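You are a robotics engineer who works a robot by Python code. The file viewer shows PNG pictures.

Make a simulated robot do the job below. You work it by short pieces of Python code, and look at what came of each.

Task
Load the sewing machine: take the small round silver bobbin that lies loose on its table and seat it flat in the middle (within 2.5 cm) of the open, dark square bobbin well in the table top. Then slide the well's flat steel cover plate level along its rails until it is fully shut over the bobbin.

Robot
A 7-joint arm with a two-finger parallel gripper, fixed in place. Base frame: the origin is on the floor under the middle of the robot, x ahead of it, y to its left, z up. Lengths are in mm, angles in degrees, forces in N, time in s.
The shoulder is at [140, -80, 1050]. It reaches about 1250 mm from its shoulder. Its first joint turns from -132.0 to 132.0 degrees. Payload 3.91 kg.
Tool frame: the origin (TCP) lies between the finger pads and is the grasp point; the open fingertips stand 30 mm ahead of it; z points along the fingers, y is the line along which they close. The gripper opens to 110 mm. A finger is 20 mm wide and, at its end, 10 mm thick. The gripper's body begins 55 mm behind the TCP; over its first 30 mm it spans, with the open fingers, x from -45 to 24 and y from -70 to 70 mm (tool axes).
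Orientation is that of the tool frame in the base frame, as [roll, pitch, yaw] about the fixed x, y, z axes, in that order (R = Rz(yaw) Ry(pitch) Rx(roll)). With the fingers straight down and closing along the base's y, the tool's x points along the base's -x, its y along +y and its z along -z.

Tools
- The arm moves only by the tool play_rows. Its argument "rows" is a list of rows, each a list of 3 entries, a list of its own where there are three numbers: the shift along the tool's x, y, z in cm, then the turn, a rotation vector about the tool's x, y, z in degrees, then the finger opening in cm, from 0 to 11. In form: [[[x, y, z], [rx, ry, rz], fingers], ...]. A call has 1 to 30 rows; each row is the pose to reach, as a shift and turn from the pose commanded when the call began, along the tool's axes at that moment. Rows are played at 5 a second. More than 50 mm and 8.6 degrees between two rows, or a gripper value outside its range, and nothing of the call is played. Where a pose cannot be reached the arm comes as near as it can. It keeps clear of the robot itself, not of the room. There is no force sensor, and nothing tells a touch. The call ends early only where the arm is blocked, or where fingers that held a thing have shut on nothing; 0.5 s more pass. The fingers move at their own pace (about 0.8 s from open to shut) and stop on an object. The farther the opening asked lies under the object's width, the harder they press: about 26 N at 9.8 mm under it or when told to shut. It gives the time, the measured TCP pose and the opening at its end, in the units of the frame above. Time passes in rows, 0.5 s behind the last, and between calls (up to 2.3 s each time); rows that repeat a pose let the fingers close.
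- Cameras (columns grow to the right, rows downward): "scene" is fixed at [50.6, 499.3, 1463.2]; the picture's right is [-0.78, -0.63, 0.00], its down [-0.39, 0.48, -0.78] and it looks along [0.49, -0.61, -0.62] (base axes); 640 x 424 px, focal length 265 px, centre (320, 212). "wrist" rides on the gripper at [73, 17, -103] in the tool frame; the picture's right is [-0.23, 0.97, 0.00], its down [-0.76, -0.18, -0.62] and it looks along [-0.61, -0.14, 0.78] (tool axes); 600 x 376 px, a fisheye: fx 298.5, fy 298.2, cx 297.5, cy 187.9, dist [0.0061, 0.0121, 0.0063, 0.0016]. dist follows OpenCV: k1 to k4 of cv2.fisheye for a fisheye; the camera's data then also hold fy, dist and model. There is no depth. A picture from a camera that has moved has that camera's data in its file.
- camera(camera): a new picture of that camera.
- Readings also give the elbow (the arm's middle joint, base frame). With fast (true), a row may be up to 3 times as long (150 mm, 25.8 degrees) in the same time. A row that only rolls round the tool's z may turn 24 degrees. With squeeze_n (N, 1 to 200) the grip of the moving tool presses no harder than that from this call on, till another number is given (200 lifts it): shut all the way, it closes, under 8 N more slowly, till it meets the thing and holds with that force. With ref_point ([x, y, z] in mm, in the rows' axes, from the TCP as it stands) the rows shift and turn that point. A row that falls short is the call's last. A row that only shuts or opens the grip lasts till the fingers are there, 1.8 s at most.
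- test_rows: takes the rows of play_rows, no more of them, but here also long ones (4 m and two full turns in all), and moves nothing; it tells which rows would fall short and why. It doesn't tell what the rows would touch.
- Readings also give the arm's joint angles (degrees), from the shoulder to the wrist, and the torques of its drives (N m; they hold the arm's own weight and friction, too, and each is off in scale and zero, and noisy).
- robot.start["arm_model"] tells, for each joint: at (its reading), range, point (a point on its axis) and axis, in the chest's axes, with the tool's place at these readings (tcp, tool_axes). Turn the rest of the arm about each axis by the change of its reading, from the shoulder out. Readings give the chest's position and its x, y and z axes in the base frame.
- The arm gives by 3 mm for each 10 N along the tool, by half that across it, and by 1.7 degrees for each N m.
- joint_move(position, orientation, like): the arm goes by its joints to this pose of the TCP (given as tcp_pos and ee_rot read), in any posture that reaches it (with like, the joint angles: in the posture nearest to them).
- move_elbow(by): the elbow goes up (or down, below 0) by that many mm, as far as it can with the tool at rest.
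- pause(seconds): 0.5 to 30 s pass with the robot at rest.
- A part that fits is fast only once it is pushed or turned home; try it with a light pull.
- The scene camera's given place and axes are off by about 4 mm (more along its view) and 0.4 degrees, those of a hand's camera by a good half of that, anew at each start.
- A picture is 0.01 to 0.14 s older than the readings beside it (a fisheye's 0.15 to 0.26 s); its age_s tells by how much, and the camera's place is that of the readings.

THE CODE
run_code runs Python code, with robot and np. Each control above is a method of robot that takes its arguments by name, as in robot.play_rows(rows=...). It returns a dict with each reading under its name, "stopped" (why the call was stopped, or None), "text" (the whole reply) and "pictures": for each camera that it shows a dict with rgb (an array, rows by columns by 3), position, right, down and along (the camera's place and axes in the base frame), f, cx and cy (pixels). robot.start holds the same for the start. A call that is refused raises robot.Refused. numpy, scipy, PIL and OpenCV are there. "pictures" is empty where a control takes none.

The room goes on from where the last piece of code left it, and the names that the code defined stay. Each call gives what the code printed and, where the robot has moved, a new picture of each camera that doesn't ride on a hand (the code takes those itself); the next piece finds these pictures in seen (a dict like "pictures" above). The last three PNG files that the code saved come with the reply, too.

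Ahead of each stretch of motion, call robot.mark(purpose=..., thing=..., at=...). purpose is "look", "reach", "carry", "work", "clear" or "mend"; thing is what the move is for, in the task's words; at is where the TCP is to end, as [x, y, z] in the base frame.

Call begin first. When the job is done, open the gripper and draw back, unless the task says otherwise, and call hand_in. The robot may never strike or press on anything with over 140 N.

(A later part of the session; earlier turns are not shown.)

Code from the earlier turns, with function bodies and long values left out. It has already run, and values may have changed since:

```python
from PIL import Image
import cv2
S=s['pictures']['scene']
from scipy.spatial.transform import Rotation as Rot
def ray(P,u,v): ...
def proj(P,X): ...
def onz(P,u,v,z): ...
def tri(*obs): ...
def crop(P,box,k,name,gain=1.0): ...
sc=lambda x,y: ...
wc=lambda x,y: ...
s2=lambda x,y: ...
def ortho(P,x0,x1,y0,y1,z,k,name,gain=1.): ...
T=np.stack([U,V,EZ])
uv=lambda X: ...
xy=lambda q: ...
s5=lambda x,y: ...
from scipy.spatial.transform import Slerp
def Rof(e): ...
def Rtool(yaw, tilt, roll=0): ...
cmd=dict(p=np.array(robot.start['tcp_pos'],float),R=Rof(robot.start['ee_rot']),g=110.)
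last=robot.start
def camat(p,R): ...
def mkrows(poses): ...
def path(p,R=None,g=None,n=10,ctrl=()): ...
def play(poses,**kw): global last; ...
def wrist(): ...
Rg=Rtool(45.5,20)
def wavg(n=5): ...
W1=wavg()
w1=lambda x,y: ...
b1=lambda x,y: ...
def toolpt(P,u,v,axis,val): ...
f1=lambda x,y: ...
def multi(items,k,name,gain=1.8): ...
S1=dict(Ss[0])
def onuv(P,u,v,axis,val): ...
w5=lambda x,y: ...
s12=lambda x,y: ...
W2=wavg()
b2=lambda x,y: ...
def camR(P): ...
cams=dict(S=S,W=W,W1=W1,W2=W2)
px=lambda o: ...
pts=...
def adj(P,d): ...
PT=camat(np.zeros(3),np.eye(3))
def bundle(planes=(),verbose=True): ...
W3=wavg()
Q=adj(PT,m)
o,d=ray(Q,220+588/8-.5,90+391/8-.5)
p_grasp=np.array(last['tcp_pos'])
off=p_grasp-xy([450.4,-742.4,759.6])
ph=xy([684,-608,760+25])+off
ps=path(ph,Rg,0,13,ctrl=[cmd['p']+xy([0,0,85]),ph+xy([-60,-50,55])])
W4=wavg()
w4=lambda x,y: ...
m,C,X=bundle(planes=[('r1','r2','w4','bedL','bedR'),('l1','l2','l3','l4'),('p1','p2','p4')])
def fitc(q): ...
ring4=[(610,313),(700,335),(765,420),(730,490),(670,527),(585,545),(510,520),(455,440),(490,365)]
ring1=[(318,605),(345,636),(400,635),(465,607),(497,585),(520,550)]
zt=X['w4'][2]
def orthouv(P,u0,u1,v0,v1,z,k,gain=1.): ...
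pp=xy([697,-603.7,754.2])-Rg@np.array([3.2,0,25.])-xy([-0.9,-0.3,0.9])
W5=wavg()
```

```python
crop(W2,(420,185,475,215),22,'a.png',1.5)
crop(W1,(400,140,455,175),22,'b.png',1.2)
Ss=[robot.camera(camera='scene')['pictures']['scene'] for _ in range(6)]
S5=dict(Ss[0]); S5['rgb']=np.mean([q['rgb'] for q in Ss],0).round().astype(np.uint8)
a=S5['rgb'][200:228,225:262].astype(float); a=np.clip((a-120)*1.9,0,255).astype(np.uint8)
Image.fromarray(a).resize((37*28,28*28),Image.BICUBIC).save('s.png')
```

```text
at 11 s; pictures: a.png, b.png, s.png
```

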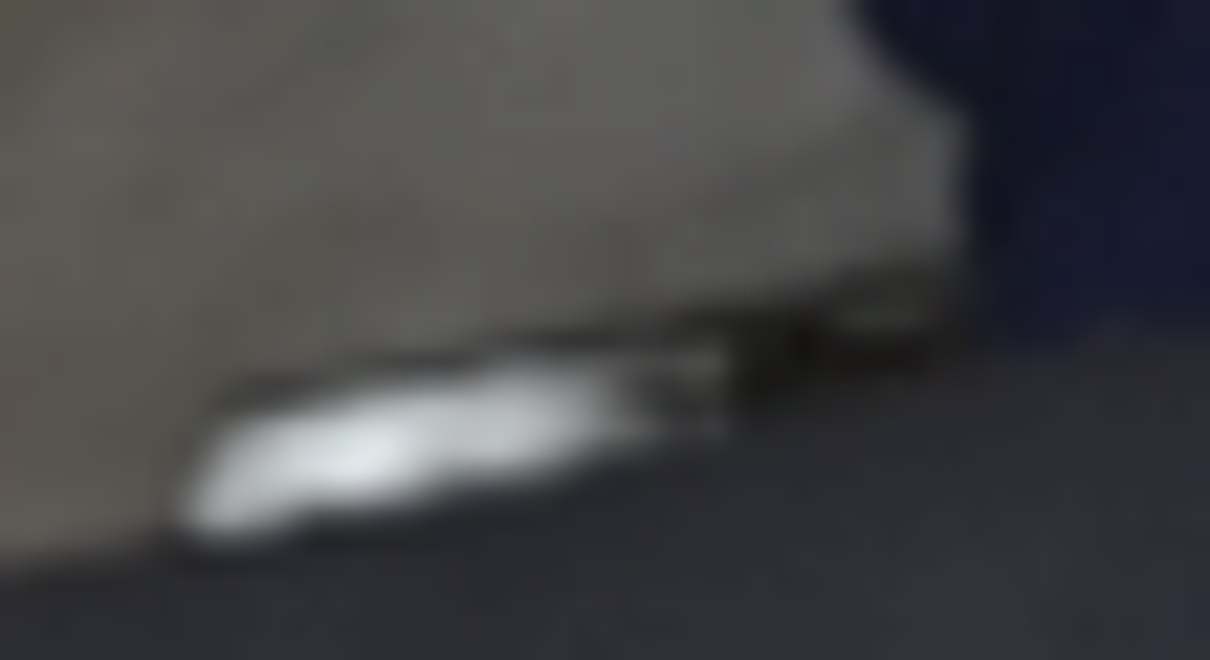

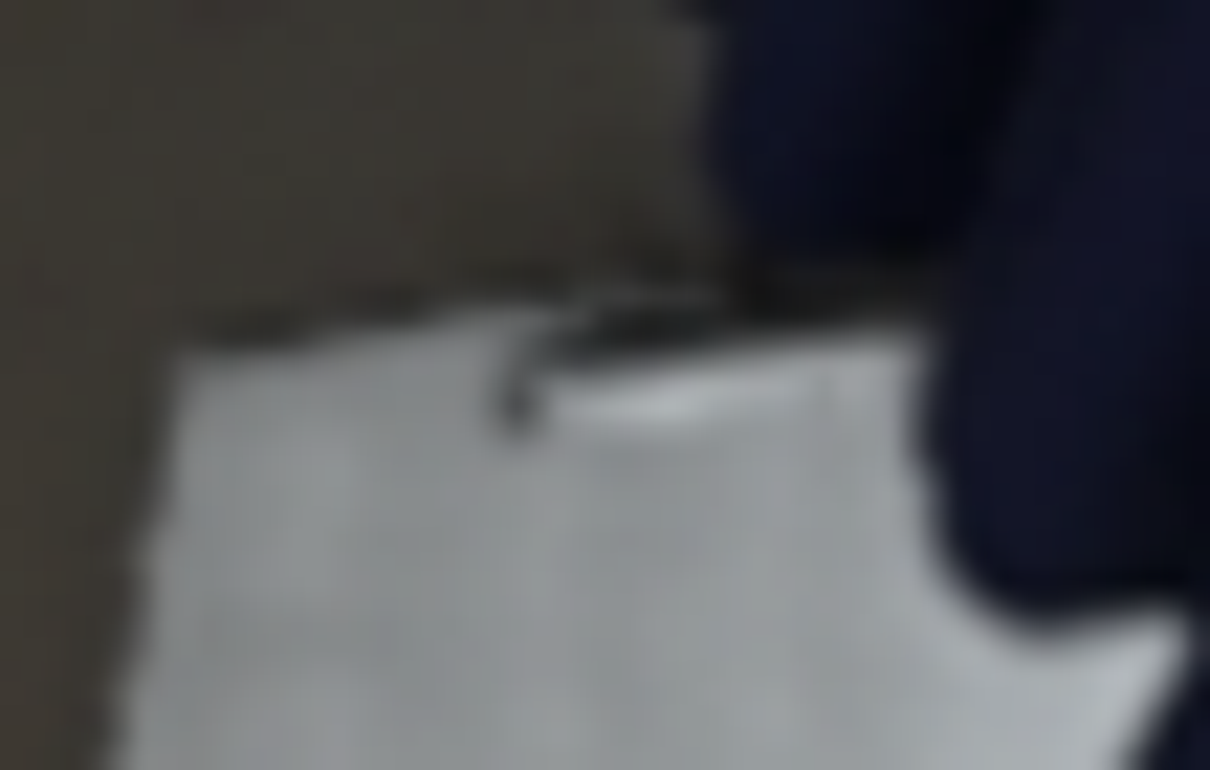

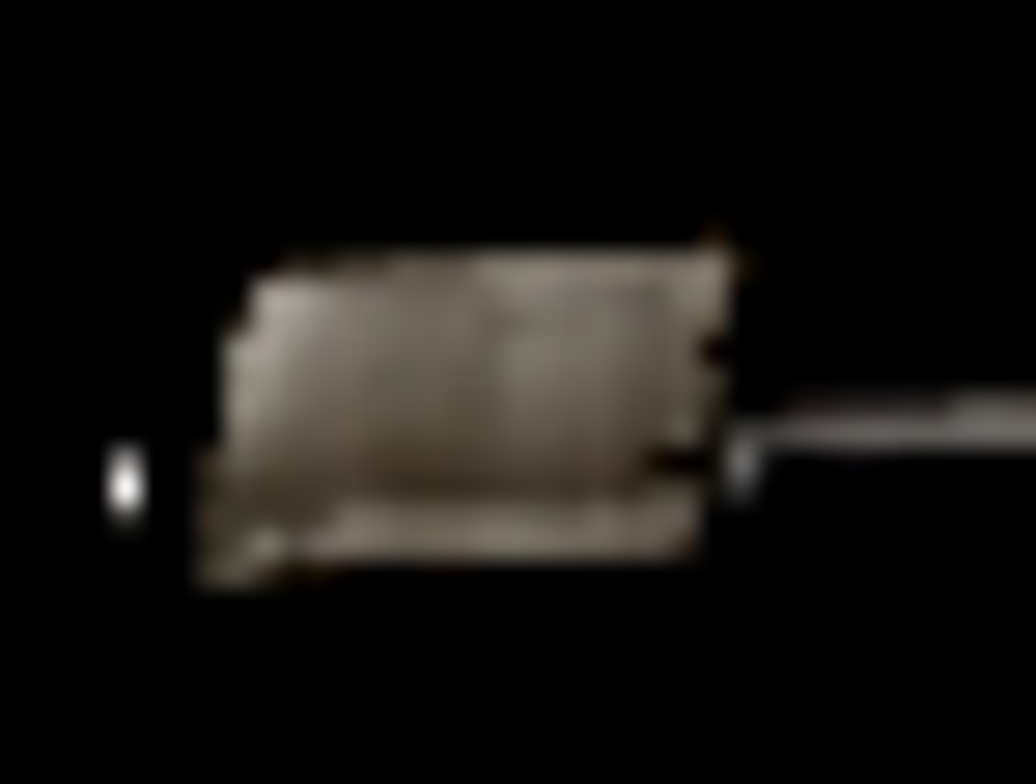

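```python
Rv=Rtool(45.5,0)
p0=cmd['p'].copy()
pmid=xy([596,-603.7,795+30])
robot.mark(purpose='clear',thing='bobbin',at=(p0+xy([-8,0,40])).tolist())
play([(p0,Rg,31.)])
W6=wavg(3)
crop(W6,(190,50,400,220),4,'a.png',2.2)
robot.mark(purpose='reach',thing='cover plate',at=xy([572,-603.7,792]).tolist())
ps=path(pmid,Rv,31,9,ctrl=[p0+xy([-4,0,55]),pmid+xy([45,0,22])])
sl=Slerp([0,1],Rot.from_matrix([Rg,Rv]))
fr=[0,0,.08,.25,.48,.7,.87,.97,1]; gs=[31,31,31,31,27,22,17,13,13]
ps=[(p,sl(f).as_matrix(),g) for (p,_,_),f,g in zip(ps,fr,gs)]
print(np.array([uv(p+30*R[:,2]) for p,R,_ in ps]).round())
if last['gripper_width']>26: play(ps)
W7=wavg()
crop(W7,(0,0,600,376),2,'w.png',1.4)
crop(W7,(180,20,420,240),5,'w2.png',1.8)
```

```text
t: 12.0
tcp_pos: [915.7, 71.1, 780.1]
ee_rot: [-179.9, 19.7, -134.3]
gripper_width: 30.8
joint angles: [3.2, 49.7, 15.1, 99.9, 4.1, 16.2, -44.1]
joint torques: [-0.78, -33.73, 4.16, -8.72, -0.13, 0.09, -0.13]
elbow: [580.0, -93.8, 1363.6]
joints allow a turn about the tool's z of: [270.0, -190.0]
chest position: [139.8, -0.4, 1049.7]
chest axes: [[1.0, 0.0002, 0.0001], [-0.0002, 1.0, 0.0001], [-0.0001, -0.0001, 1.0]]
cmd [915.65  70.89 777.89] err(uvz) [0.18 0.11 2.21] rot err [ 0.03  0.3  -0.19]
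[[ 702. -603.  755.]
 [ 699. -603.  769.]
 [ 691. -603.  784.]
 [ 676. -604.  797.]
 [ 656. -604.  804.]
 [ 634. -604.  805.]
 [ 614. -604.  802.]
 [ 601. -604.  797.]
 [ 596. -604.  795.]]
t: 14.3
tcp_pos: [848.4, 1.9, 825.4]
ee_rot: [-179.8, 0.2, -134.4]
gripper_width: 13.2
joint angles: [-5.7, 42.3, 1.2, 103.8, -1.5, 33.7, -37.7]
joint torques: [-1.28, -35.03, 1.0, -10.66, -0.22, -0.1, -0.08]
elbow: [532.8, -39.4, 1422.4]
joints allow a turn about the tool's z of: [260.0, -180.0]
chest position: [139.9, -0.4, 1049.7]
chest axes: [[1.0, 0.0002, -0.0001], [-0.0002, 1.0, 0.0], [0.0001, 0.0, 1.0]]
cmd [848.33   1.96 825.  ] err(uvz) [ 0.01 -0.09  0.4 ] rot err [ 0.2 -0.2 -0.1]
at 14 s; pictures: scene, a.png, w.png, w2.png
```

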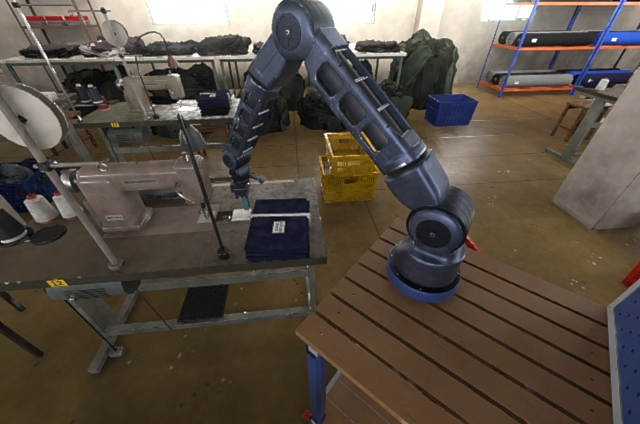

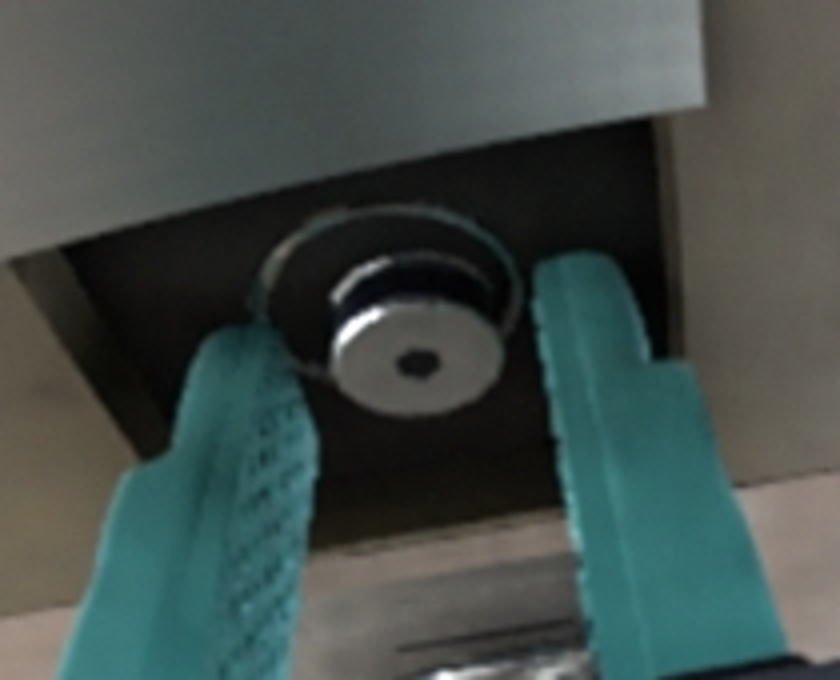

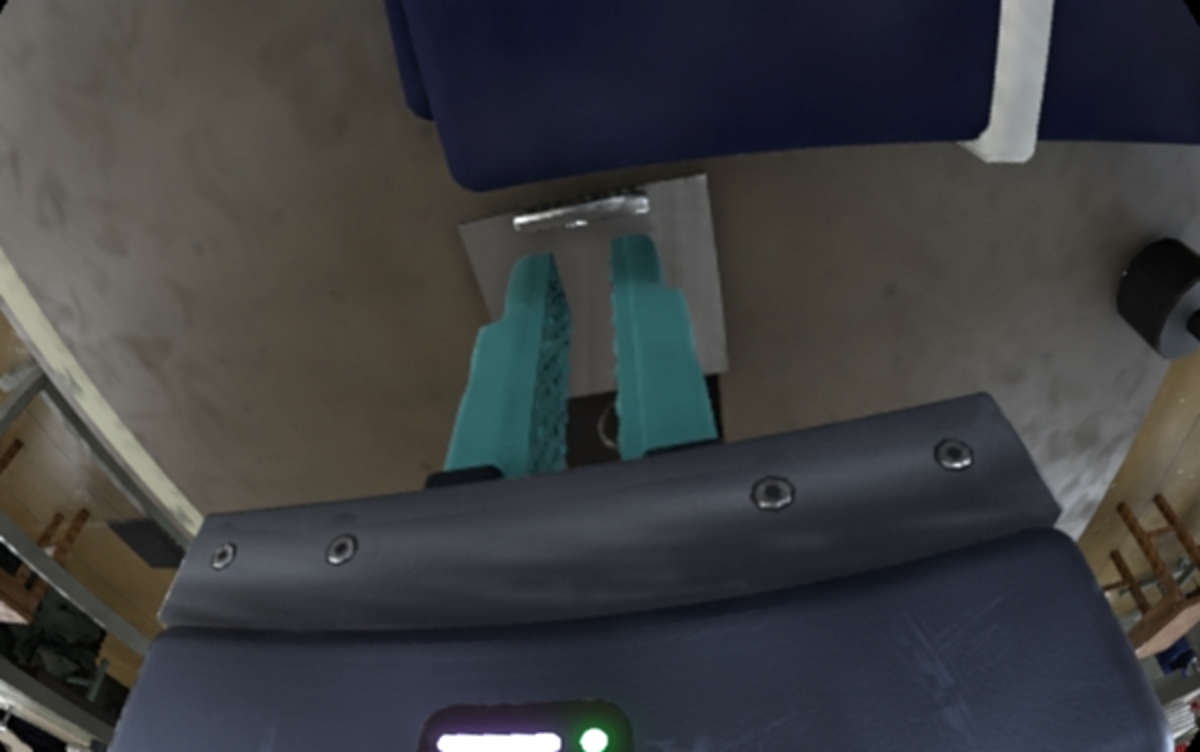

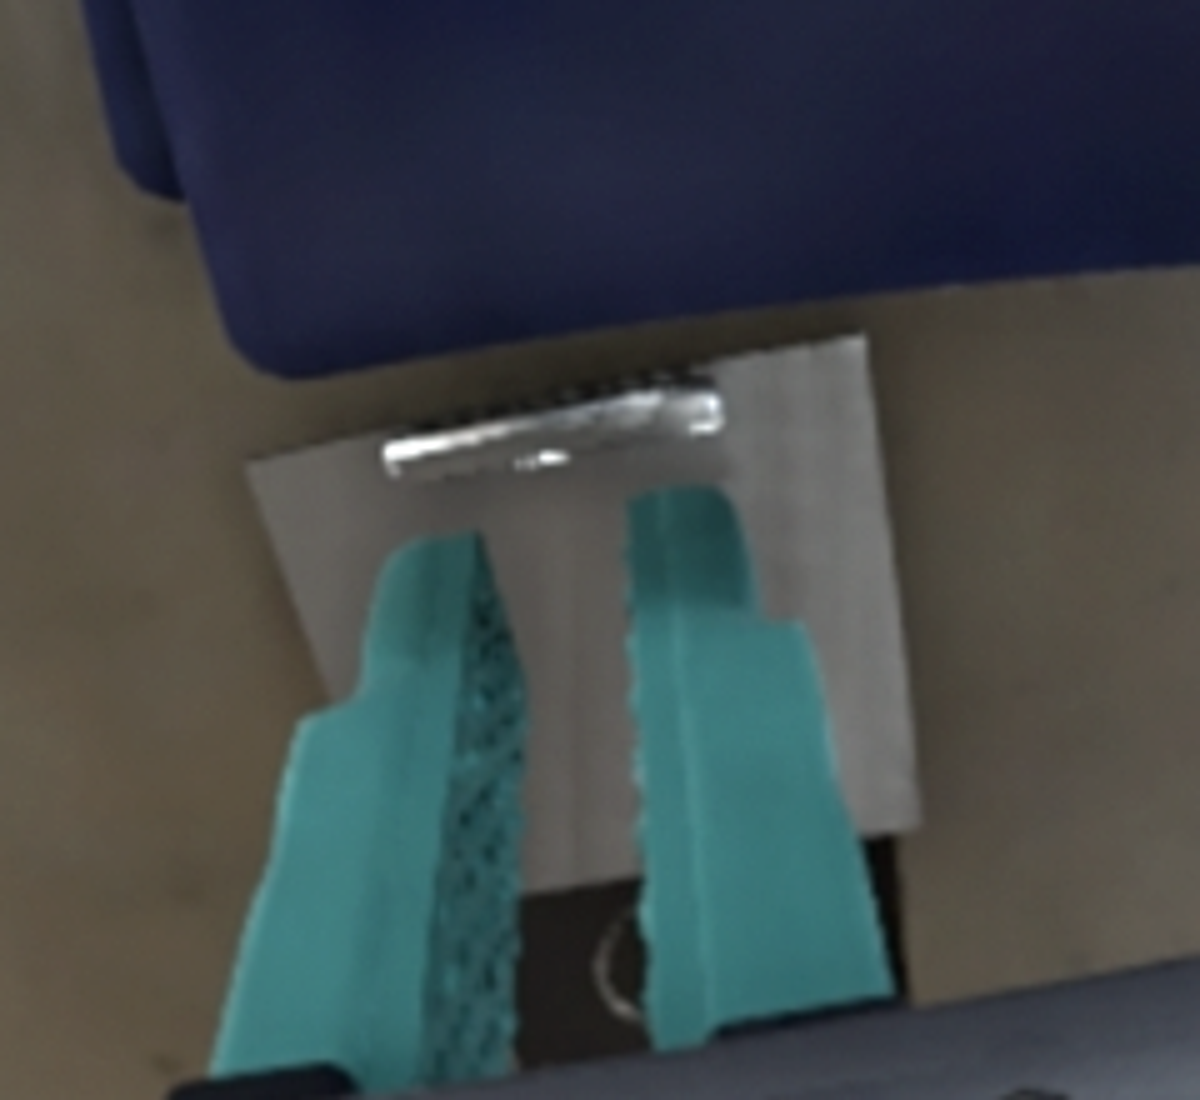

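```python
w7=lambda x,y:(W7,180+x/5-.5,20+y/5-.5)
w5b=lambda x,y:(W5,190+x/6-.5,50+y/6-.5)
cams['W7']=W7; cams['W5']=W5
pts['p2']['W7']=px(w7(244,465)); pts['p4']['W7']=px(w7(920,829)); pts['p4']['W5']=px(w5b(1048,152)); pts['w4']['W5']=px(w5b(1027,728))
pts['p2']['W1']=(400+175/22-.5,140+360/22-.5)
pts['p3']=dict(W7=px(w7(866,333)),S=px(s2(722,355)))
pts['strap']=dict(W7=(1012/2-.5,158/2-.5),W=px(wc(1076,322)),W1=(1072/2-.5,341/2-.5))
m,C,X=bundle(planes=[('r1','r2','w4','bedL','bedR'),('l1','l2','l3','l4'),('p1','p2','p3','p4')])
for n,q,z in (('ridgeLbase',(380,432),761),('ridgeRbase',(712,375),761),('ridgeLtop',(390,477),764),('ridgeRtop',(722,432),764),('cloth',(300,380),823),('cloth',(800,300),823),('cloth',(1200,265),823)):
    print(n,uv(onz(C['W7'],*px(w7(*q)),z)))
print('bobbin at release',uv(onz(adj(W6,m),190+418/4-.5,50+363/4-.5,755)))
multi([(S1,(205,195,260,235)),(seen['scene'],(205,195,260,235))],12,'s.png',1.6)
```

```text
cost 42.170400615414344 mount [-0.07 -0.08  1.61 -0.29  0.62 -0.09] scene [-0.53 -0.22 -2.31  0.26 -0.04 -0.02]
bob [ 452.49 -742.77  766.35] [1.12 0.83 1.44]
r1 [ 393.05 -846.28  759.58] [1.3  0.76 1.22]
r2 [ 393.06 -868.82  759.66] [1.48 0.86 1.27]
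l1 [ 477.33 -458.77  825.99] [0.99 1.29 1.46]
l2 [ 437.05 -455.84  826.23] [0.91 1.23 1.51]
l3 [ 442.34 -395.2   825.9 ] [0.87 1.45 1.5 ]
l4 [ 482.16 -397.51  825.64] [0.95 1.57 1.49]
p2 [ 587.31 -642.87  759.53] [0.76 0.64 1.05]
p1 [ 664.3  -642.52  759.48] [0.96 0.7  1.06]
w4 [ 730.75 -570.2   759.79] [1.1  1.3  1.23]
sc2 [ 726.45 -579.99 1004.61] [2.07 1.66 1.14]
sc1 [ 723.94 -578.73  868.96] [2.06 1.62 1.54]
p4 [ 664.11 -566.06  759.38] [0.72 0.87 1.15]
bedL [ 732.59 -694.4   759.53] [1.92 0.87 1.3 ]
bedR [ 734.12 -515.92  759.4 ] [0.96 1.71 1.29]
p3 [ 587.09 -565.59  759.47] [0.68 0.72 1.16]
strap [ 566.56 -508.01  824.23] [0.69 1.09 1.33]
ridgeLbase [ 586.67 -624.7   761.  ]
ridgeRbase [ 588.32 -584.54  761.  ]
ridgeLtop [ 591.5  -624.51  764.  ]
ridgeRtop [ 594.54 -584.71  764.  ]
cloth [ 557.09 -614.91  823.  ]
cloth [ 559.15 -577.77  823.  ]
cloth [ 561.03 -547.16  823.  ]
bobbin at release [ 698.92 -602.52  755.  ]
at 14 s; pictures: s.png
```

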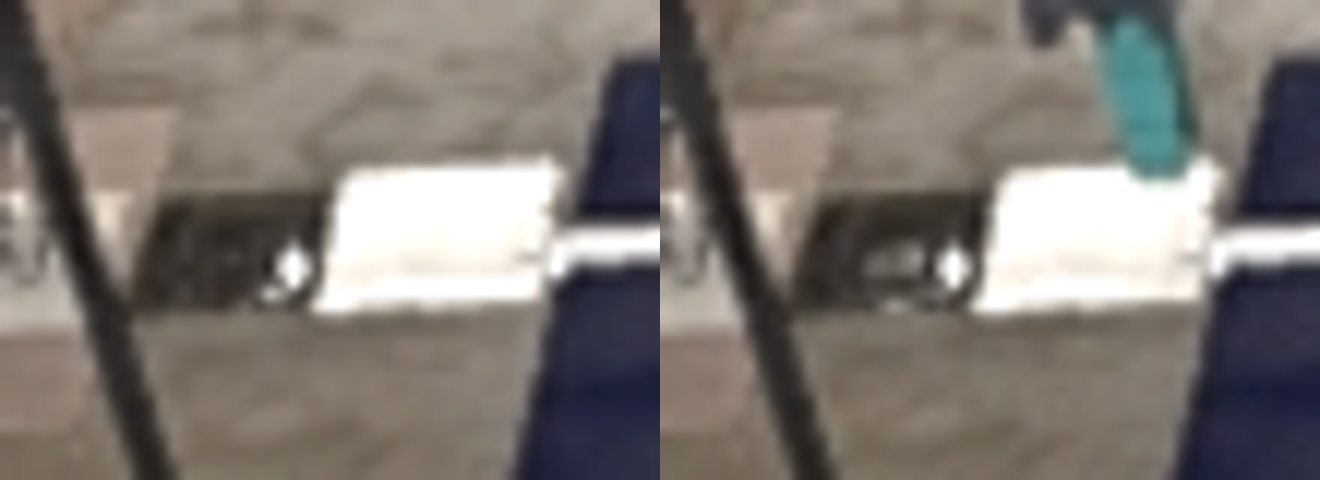

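```python
Rp=Rtool(45.5,-1.5)
pb=xy([573.5,-604.3,760.6])-30*Rp[:,2]
robot.mark(purpose='reach',thing='cover plate',at=pb.tolist())
ps=path(pb,Rp,0,7,ctrl=[pb+xy([0,0,30]),pb+xy([0,0,24])])
ps=[(p,R,0.) for p,R,_ in ps]
play(ps)
W8=wavg()
crop(W8,(150,40,450,240),4,'w2.png',1.8)
crop(seen['scene'],(190,150,290,235),10,'s.png',1.5)
```

```text
t: 16.1
tcp_pos: [831.5, -14.4, 791.2]
ee_rot: [179.9, -1.4, -134.4]
gripper_width: 0.3
joint angles: [-5.3, 44.4, 0.5, 105.5, -2.3, 31.3, -37.9]
joint torques: [-0.59, -34.23, 2.12, -10.49, -0.18, 0.0, 0.01]
elbow: [544.9, -41.1, 1405.7]
joints allow a turn about the tool's z of: [260.0, -180.0]
chest position: [139.9, -0.4, 1049.7]
chest axes: [[1.0, 0.0002, -0.0001], [-0.0002, 1.0, 0.0], [0.0001, 0.0, 1.0]]
cmd [833.54 -13.95 790.59] err(uvz) [-1.75  1.14  0.61] rot err [-0.1 -0.1 -0.1]
at 16 s; pictures: scene, w2.png, s.png
```

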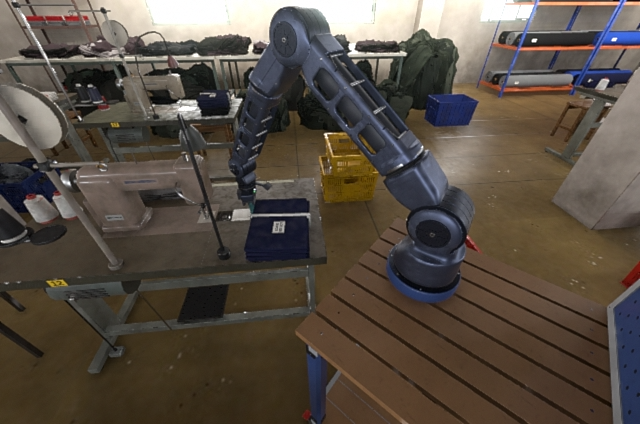

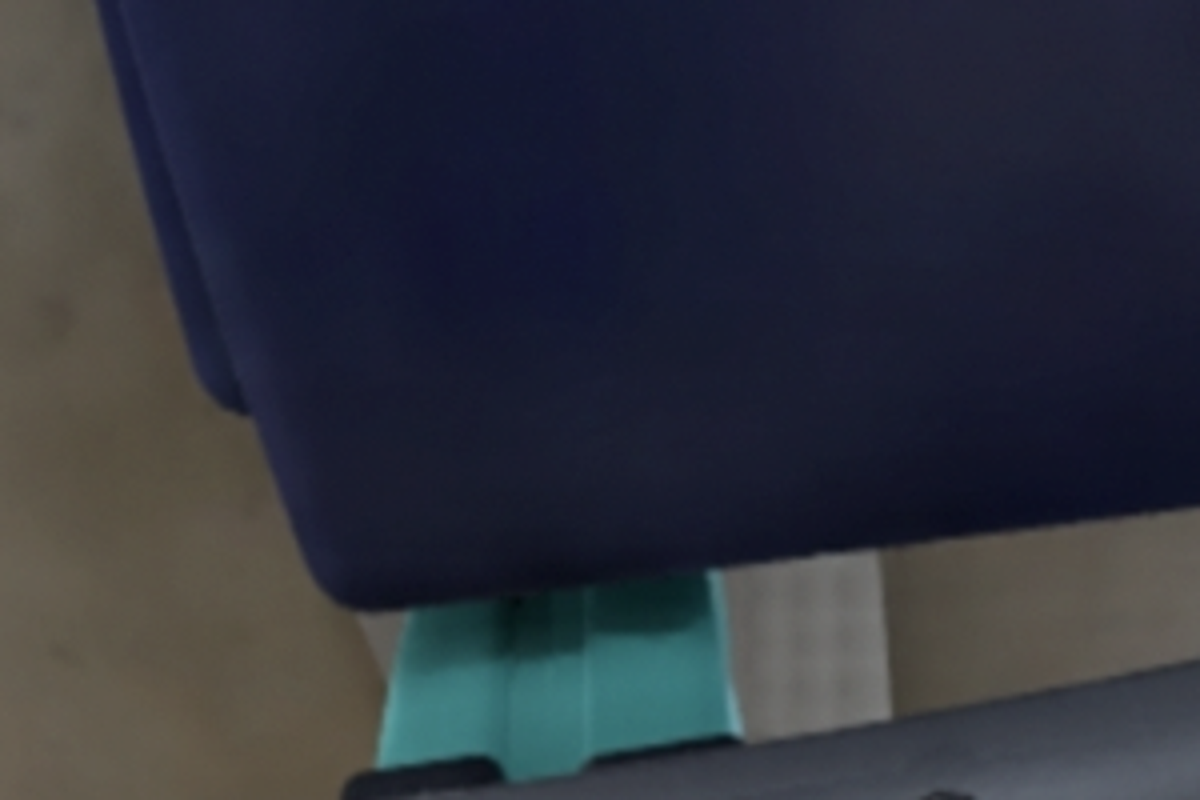

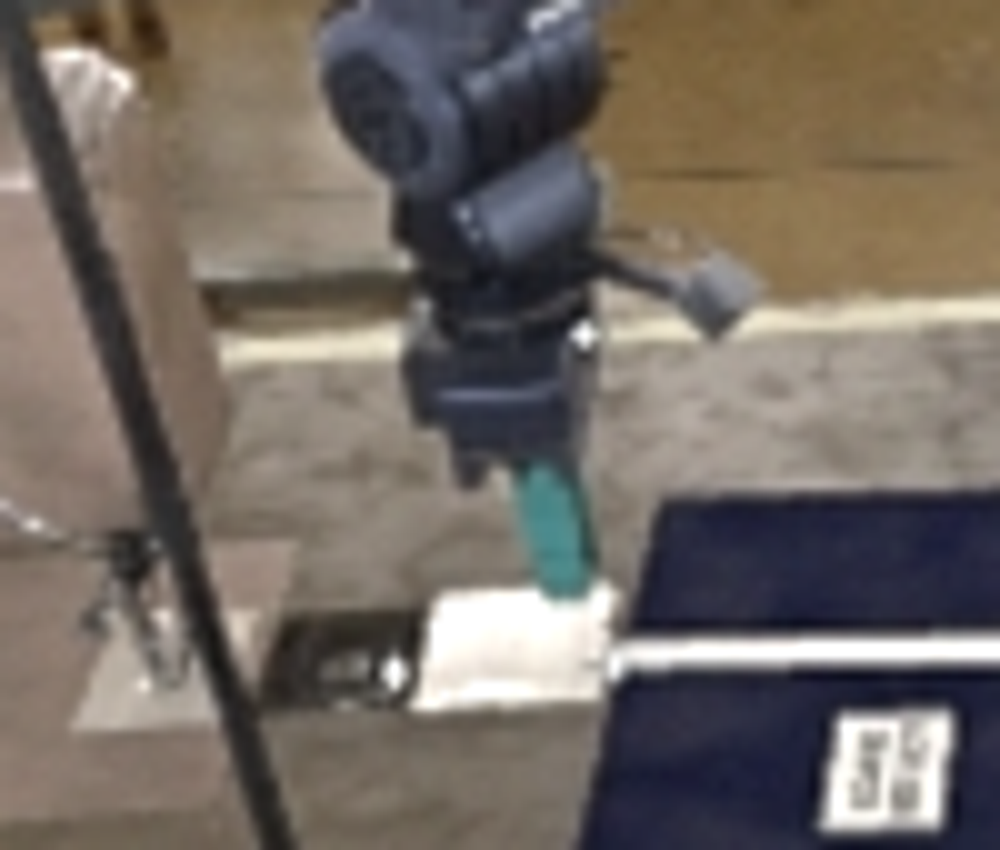

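```python
pe=xy([649.5,-604.3,760.0])-30*Rv[:,2]
robot.mark(purpose='work',thing='cover plate',at=pe.tolist())
play(path(pe,Rv,0,12))
W9=wavg()
crop(W9,(150,60,450,260),4,'w2.png',1.8)
def savg(n=5):
    Ss=[robot.camera(camera='scene')['pictures']['scene'] for _ in range(n)]
    P=dict(Ss[0]); P['rgb']=np.mean([q['rgb'] for q in Ss],0).round().astype(np.uint8); return P
S9=savg()
crop(S9,(170,120,290,235),8,'s.png',1.3)
```

```text
t: 18.7
tcp_pos: [883.7, 38.8, 789.3]
ee_rot: [-179.9, -0.3, -134.4]
gripper_width: 0.3
joint angles: [-8.3, 48.0, 1.1, 97.1, -1.8, 35.1, -35.1]
joint torques: [-3.92, -34.69, 2.9, -12.84, 0.44, -0.75, 0.0]
elbow: [566.0, -18.2, 1381.1]
joints allow a turn about the tool's z of: [250.0, -180.0]
chest position: [139.7, -0.5, 1049.7]
chest axes: [[1.0, 0.0002, 0.0001], [-0.0002, 1.0, 0.0001], [-0.0001, -0.0001, 1.0]]
cmd [886.26  39.7  790.  ] err(uvz) [-2.43  1.2  -0.7 ] rot err [ 0.1  0.3 -0.1]
at 19 s; pictures: scene, w2.png, s.png
```

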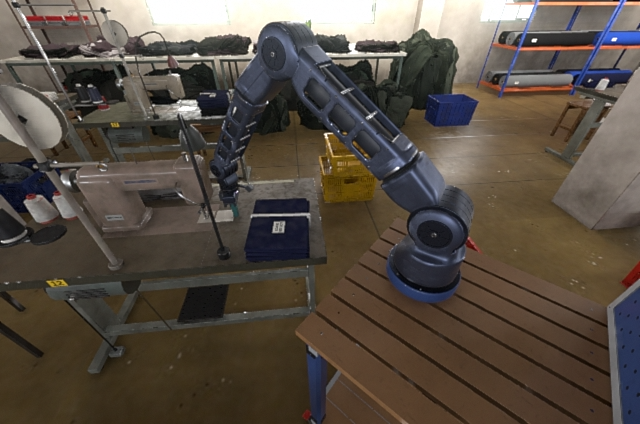

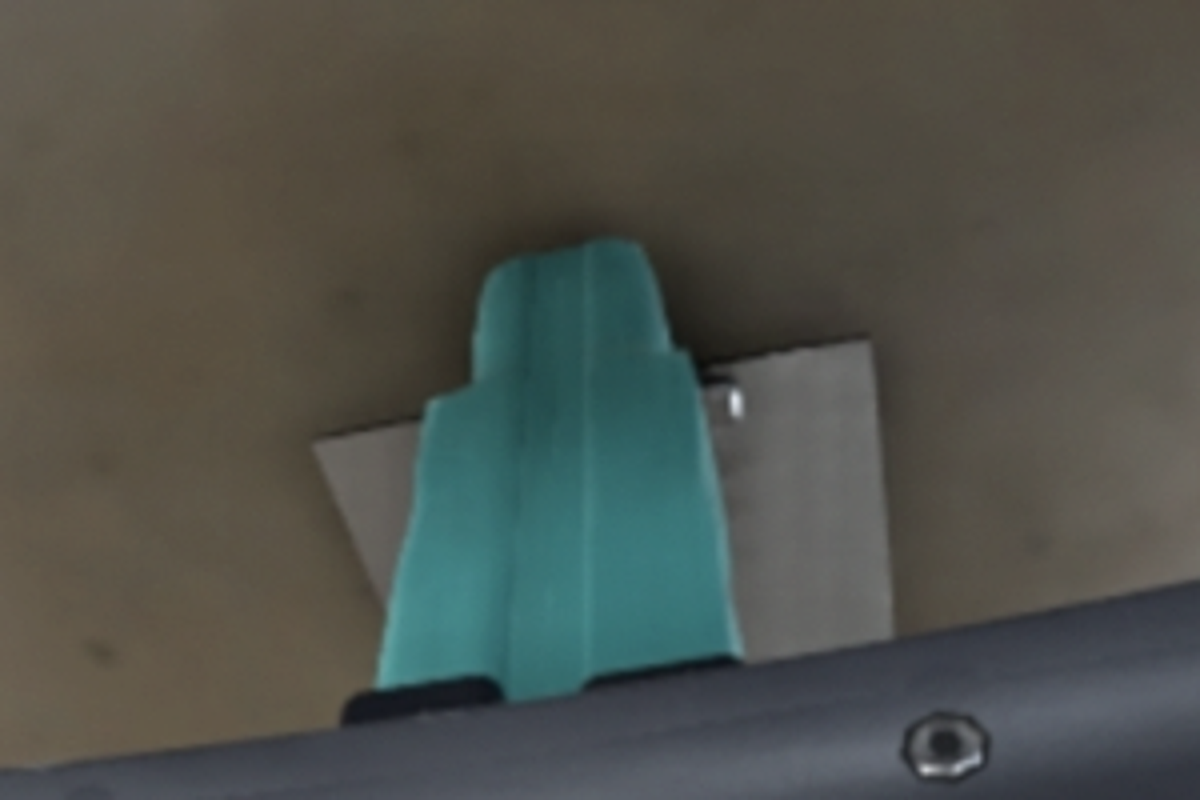

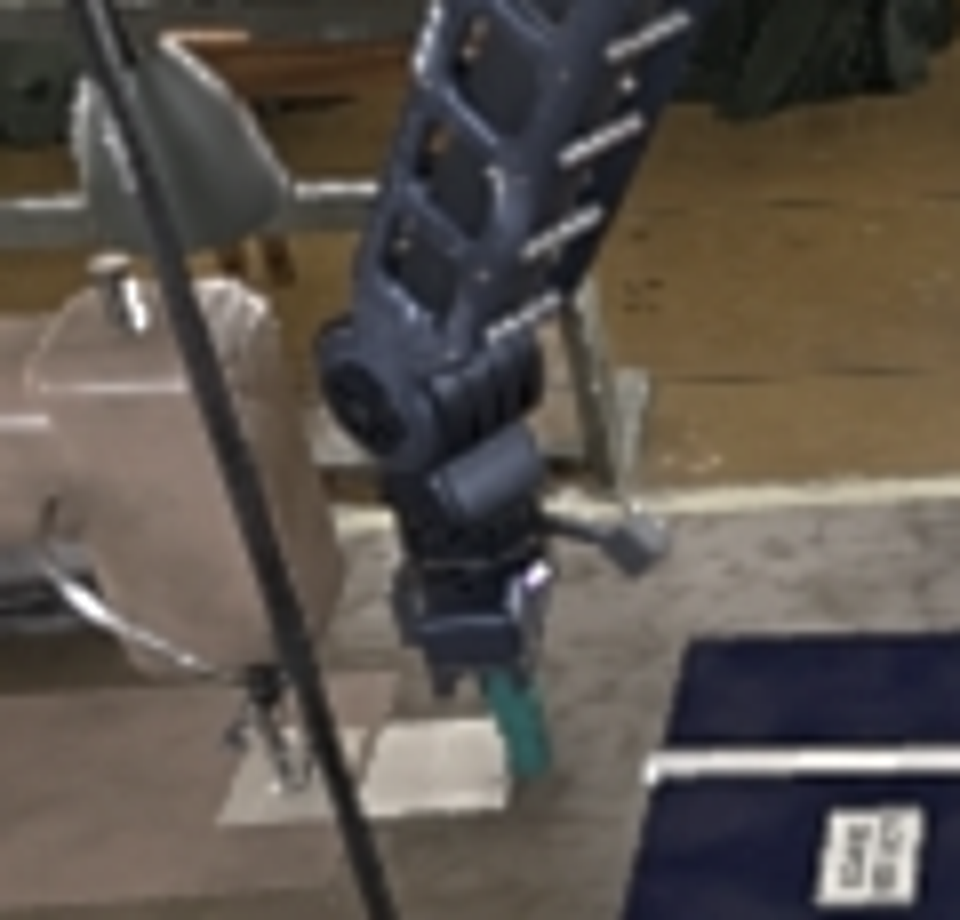

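```python
Q=adj(W9,m)
print([uv(onz(Q,150+x/4-.5,60+y/4-.5,759.6)) for x,y in((312,443),(871,338))])
Image.fromarray(np.vstack([orthouv(C['W4'],600,780,-700,-540,759.6,3,2.),orthouv(Q,600,780,-700,-540,759.6,3,2.)])).save('o.png')
multi([(S1,(200,200,245,230)),(S9,(200,200,245,230))],15,'s.png',1.4)
```

```text
[array([ 657.39, -643.84,  759.6 ]), array([ 657.57, -567.18,  759.6 ])]
at 19 s; pictures: o.png, s.png
```

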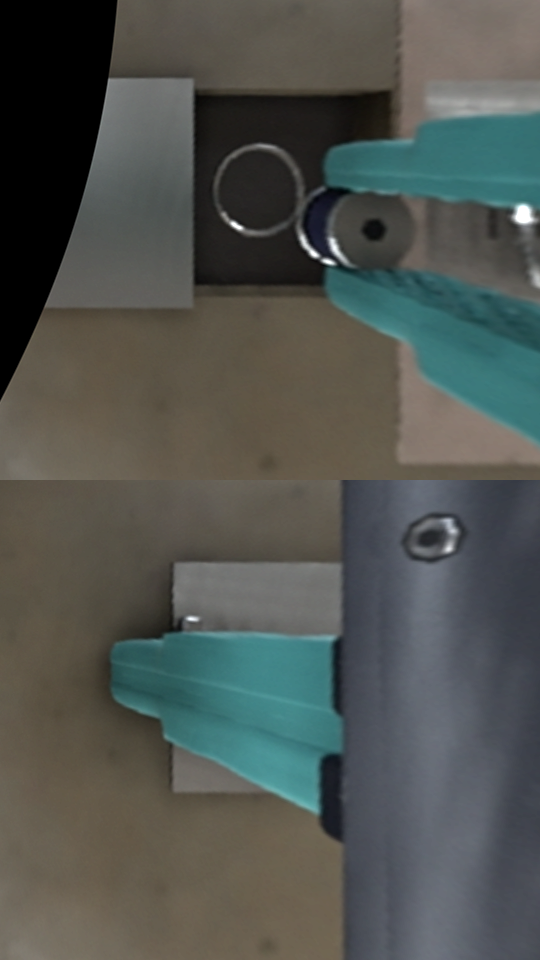

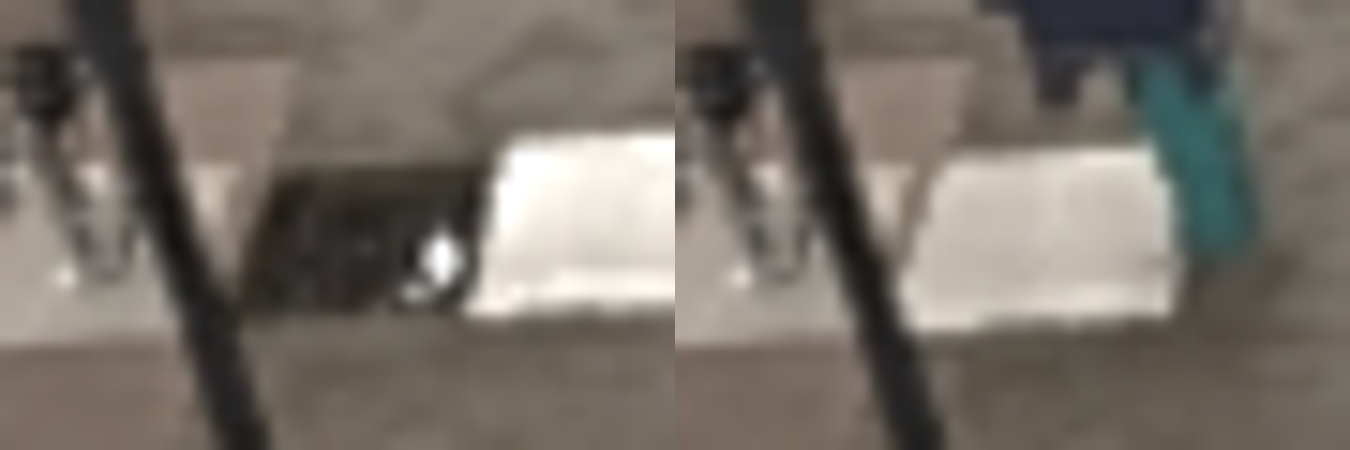

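```python
pe2=pe+xy([2.5,0,0.3])
robot.mark(purpose='work',thing='cover plate',at=pe2.tolist())
play(path(pe2,Rv,0,2))
W10=wavg()
Q2=adj(W10,m)
a=orthouv(Q,600,720,-700,-520,759.6,5,2.); b=orthouv(Q2,600,720,-700,-520,759.6,5,2.)
Image.fromarray(np.hstack([a,b])).save('o.png')
for im in(a,b):
    g=im[245:300].astype(float).mean((0,2)); d=np.diff(g); i=250+np.argmax(d[250:340]); print('rear edge u',600+(i+.5)/5)
```

```text
t: 19.2
tcp_pos: [884.0, 39.0, 789.4]
ee_rot: [-179.9, -0.6, -134.4]
gripper_width: 0.3
joint angles: [-8.4, 48.1, 1.0, 96.9, -1.8, 35.5, -35.0]
joint torques: [-6.58, -37.98, 3.63, -16.55, 0.65, -1.63, -0.02]
elbow: [567.8, -16.8, 1377.0]
joints allow a turn about the tool's z of: [250.0, -180.0]
chest position: [139.7, -0.5, 1049.7]
chest axes: [[1.0, 0.0002, 0.0001], [-0.0002, 1.0, 0.0002], [-0.0001, -0.0002, 1.0]]
cmd [888.01  41.48 790.3 ] err(uvz) [-4.58  1.12 -0.9 ] rot err [ 0.1  0.6 -0.1]
rear edge u 657.5
rear edge u 656.7
at 19 s; pictures: scene, o.png
```

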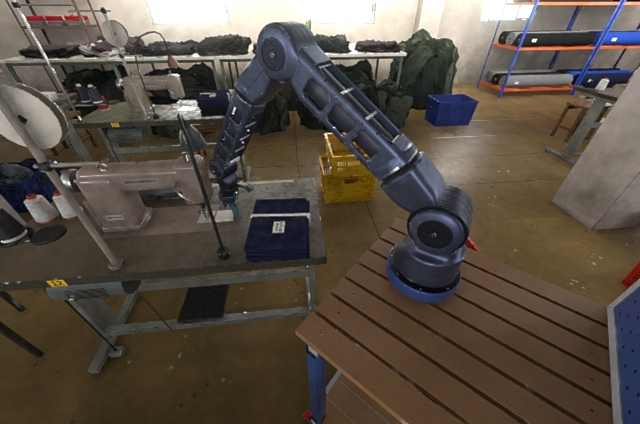

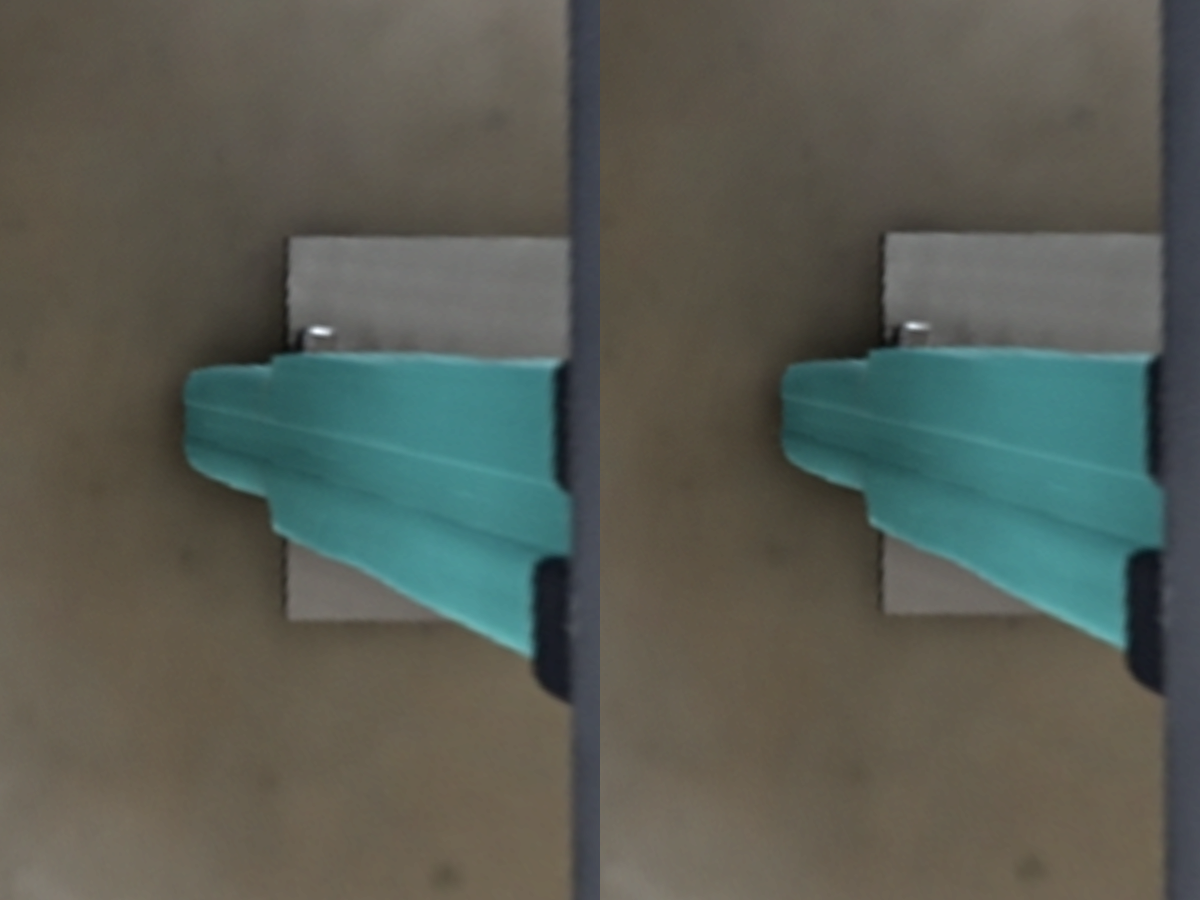

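```python
pf=xy([590,-612,915]); Rf=Rtool(45.5,10); p0=cmd['p'].copy()
robot.mark(purpose='clear',thing='cover plate',at=pf.tolist())
ps=path(pf,Rf,110,9,ctrl=[p0+xy([-35,0,6]),pf+xy([12,0,-60])])
ps=[(p,R,g) for (p,R,_),g in zip(ps,[0,0,0,20,45,70,95,110,110])]
print(np.array([uv(p+30*R[:,2]) for p,R,_ in ps]).round())
play(ps)
W11=wavg(); S11=savg()
crop(W11,(0,0,600,376),2,'w.png',1.4)
Image.fromarray(np.vstack([orthouv(C['W4'],600,780,-660,-550,759.6,4,2.),orthouv(adj(W11,m),600,780,-660,-550,759.6,4,1.7)])).save('o.png')
multi([(S,(150,100,330,280)),(S11,(150,100,330,280))],4,'s.png',1.3)
```

```text
[[ 649. -604.  761.]
 [ 640. -605.  765.]
 [ 630. -606.  775.]
 [ 620. -607.  792.]
 [ 611. -609.  814.]
 [ 604. -611.  840.]
 [ 599. -612.  863.]
 [ 596. -612.  879.]
 [ 595. -612.  885.]]
t: 21.4
tcp_pos: [849.8, -7.2, 914.0]
ee_rot: [179.8, 9.9, -134.5]
gripper_width: 110.0
joint angles: [2.2, 34.0, 7.9, 107.0, 4.0, 32.0, -44.7]
joint torques: [0.05, -32.24, 2.28, -12.39, -0.15, -0.12, -0.03]
elbow: [479.7, -87.4, 1473.1]
joints allow a turn about the tool's z of: [260.0, -180.0]
chest position: [139.9, -0.4, 1049.7]
chest axes: [[1.0, 0.0002, -0.0001], [-0.0002, 1.0, 0.0], [0.0001, 0.0, 1.0]]
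cmd [850.05  -8.14 915.  ] err(uvz) [ 0.5   0.83 -1.  ] rot err [-0.2  0.1  0. ]
at 21 s; pictures: scene, w.png, o.png, s.png
```

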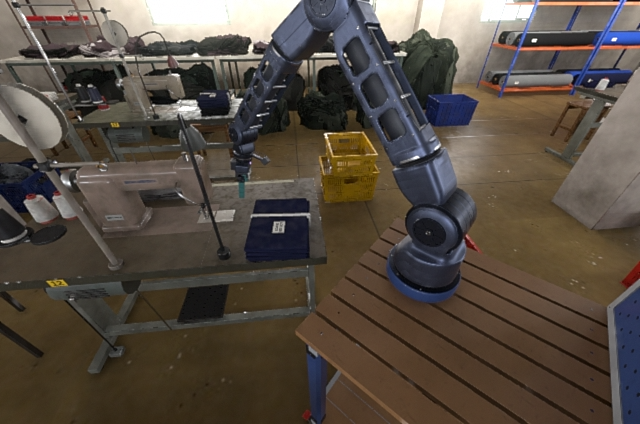

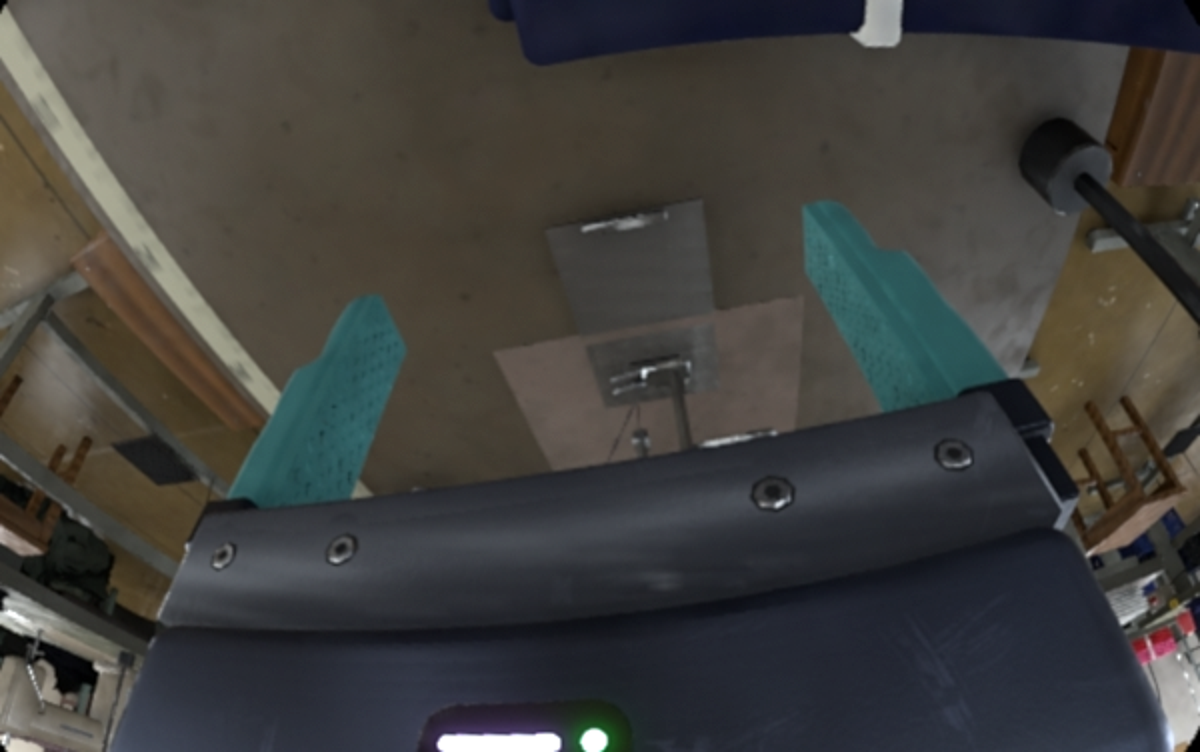

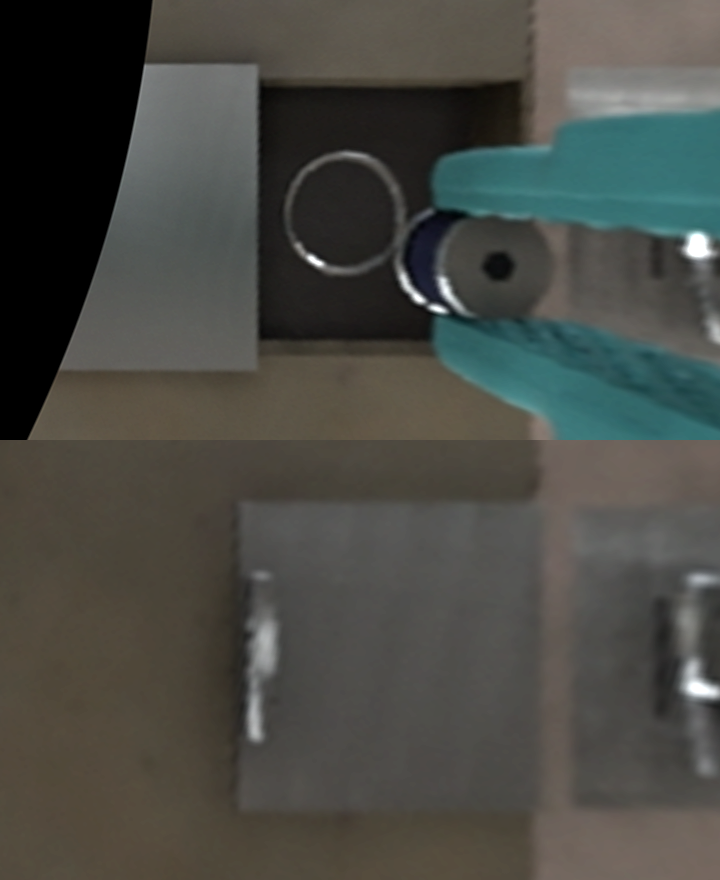

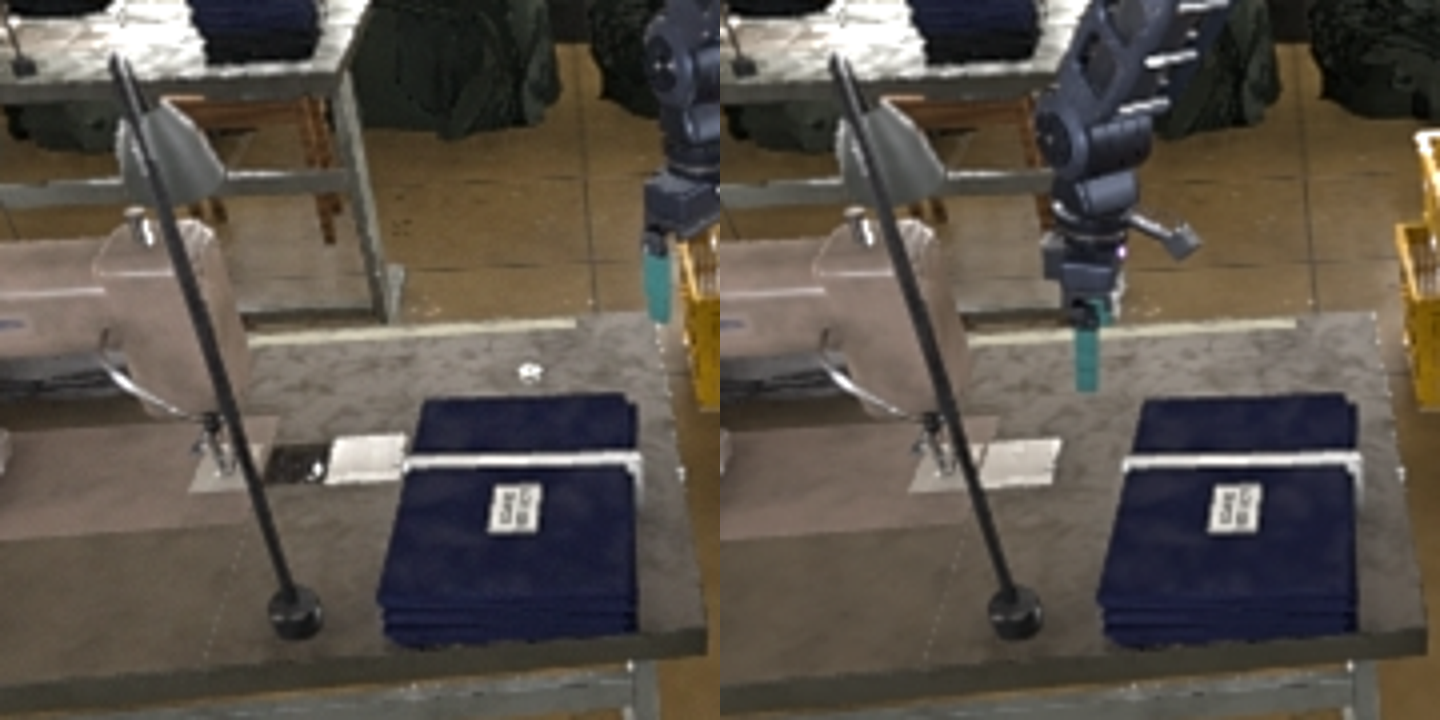

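Request:
hand_in()

```text
Handed in.
```

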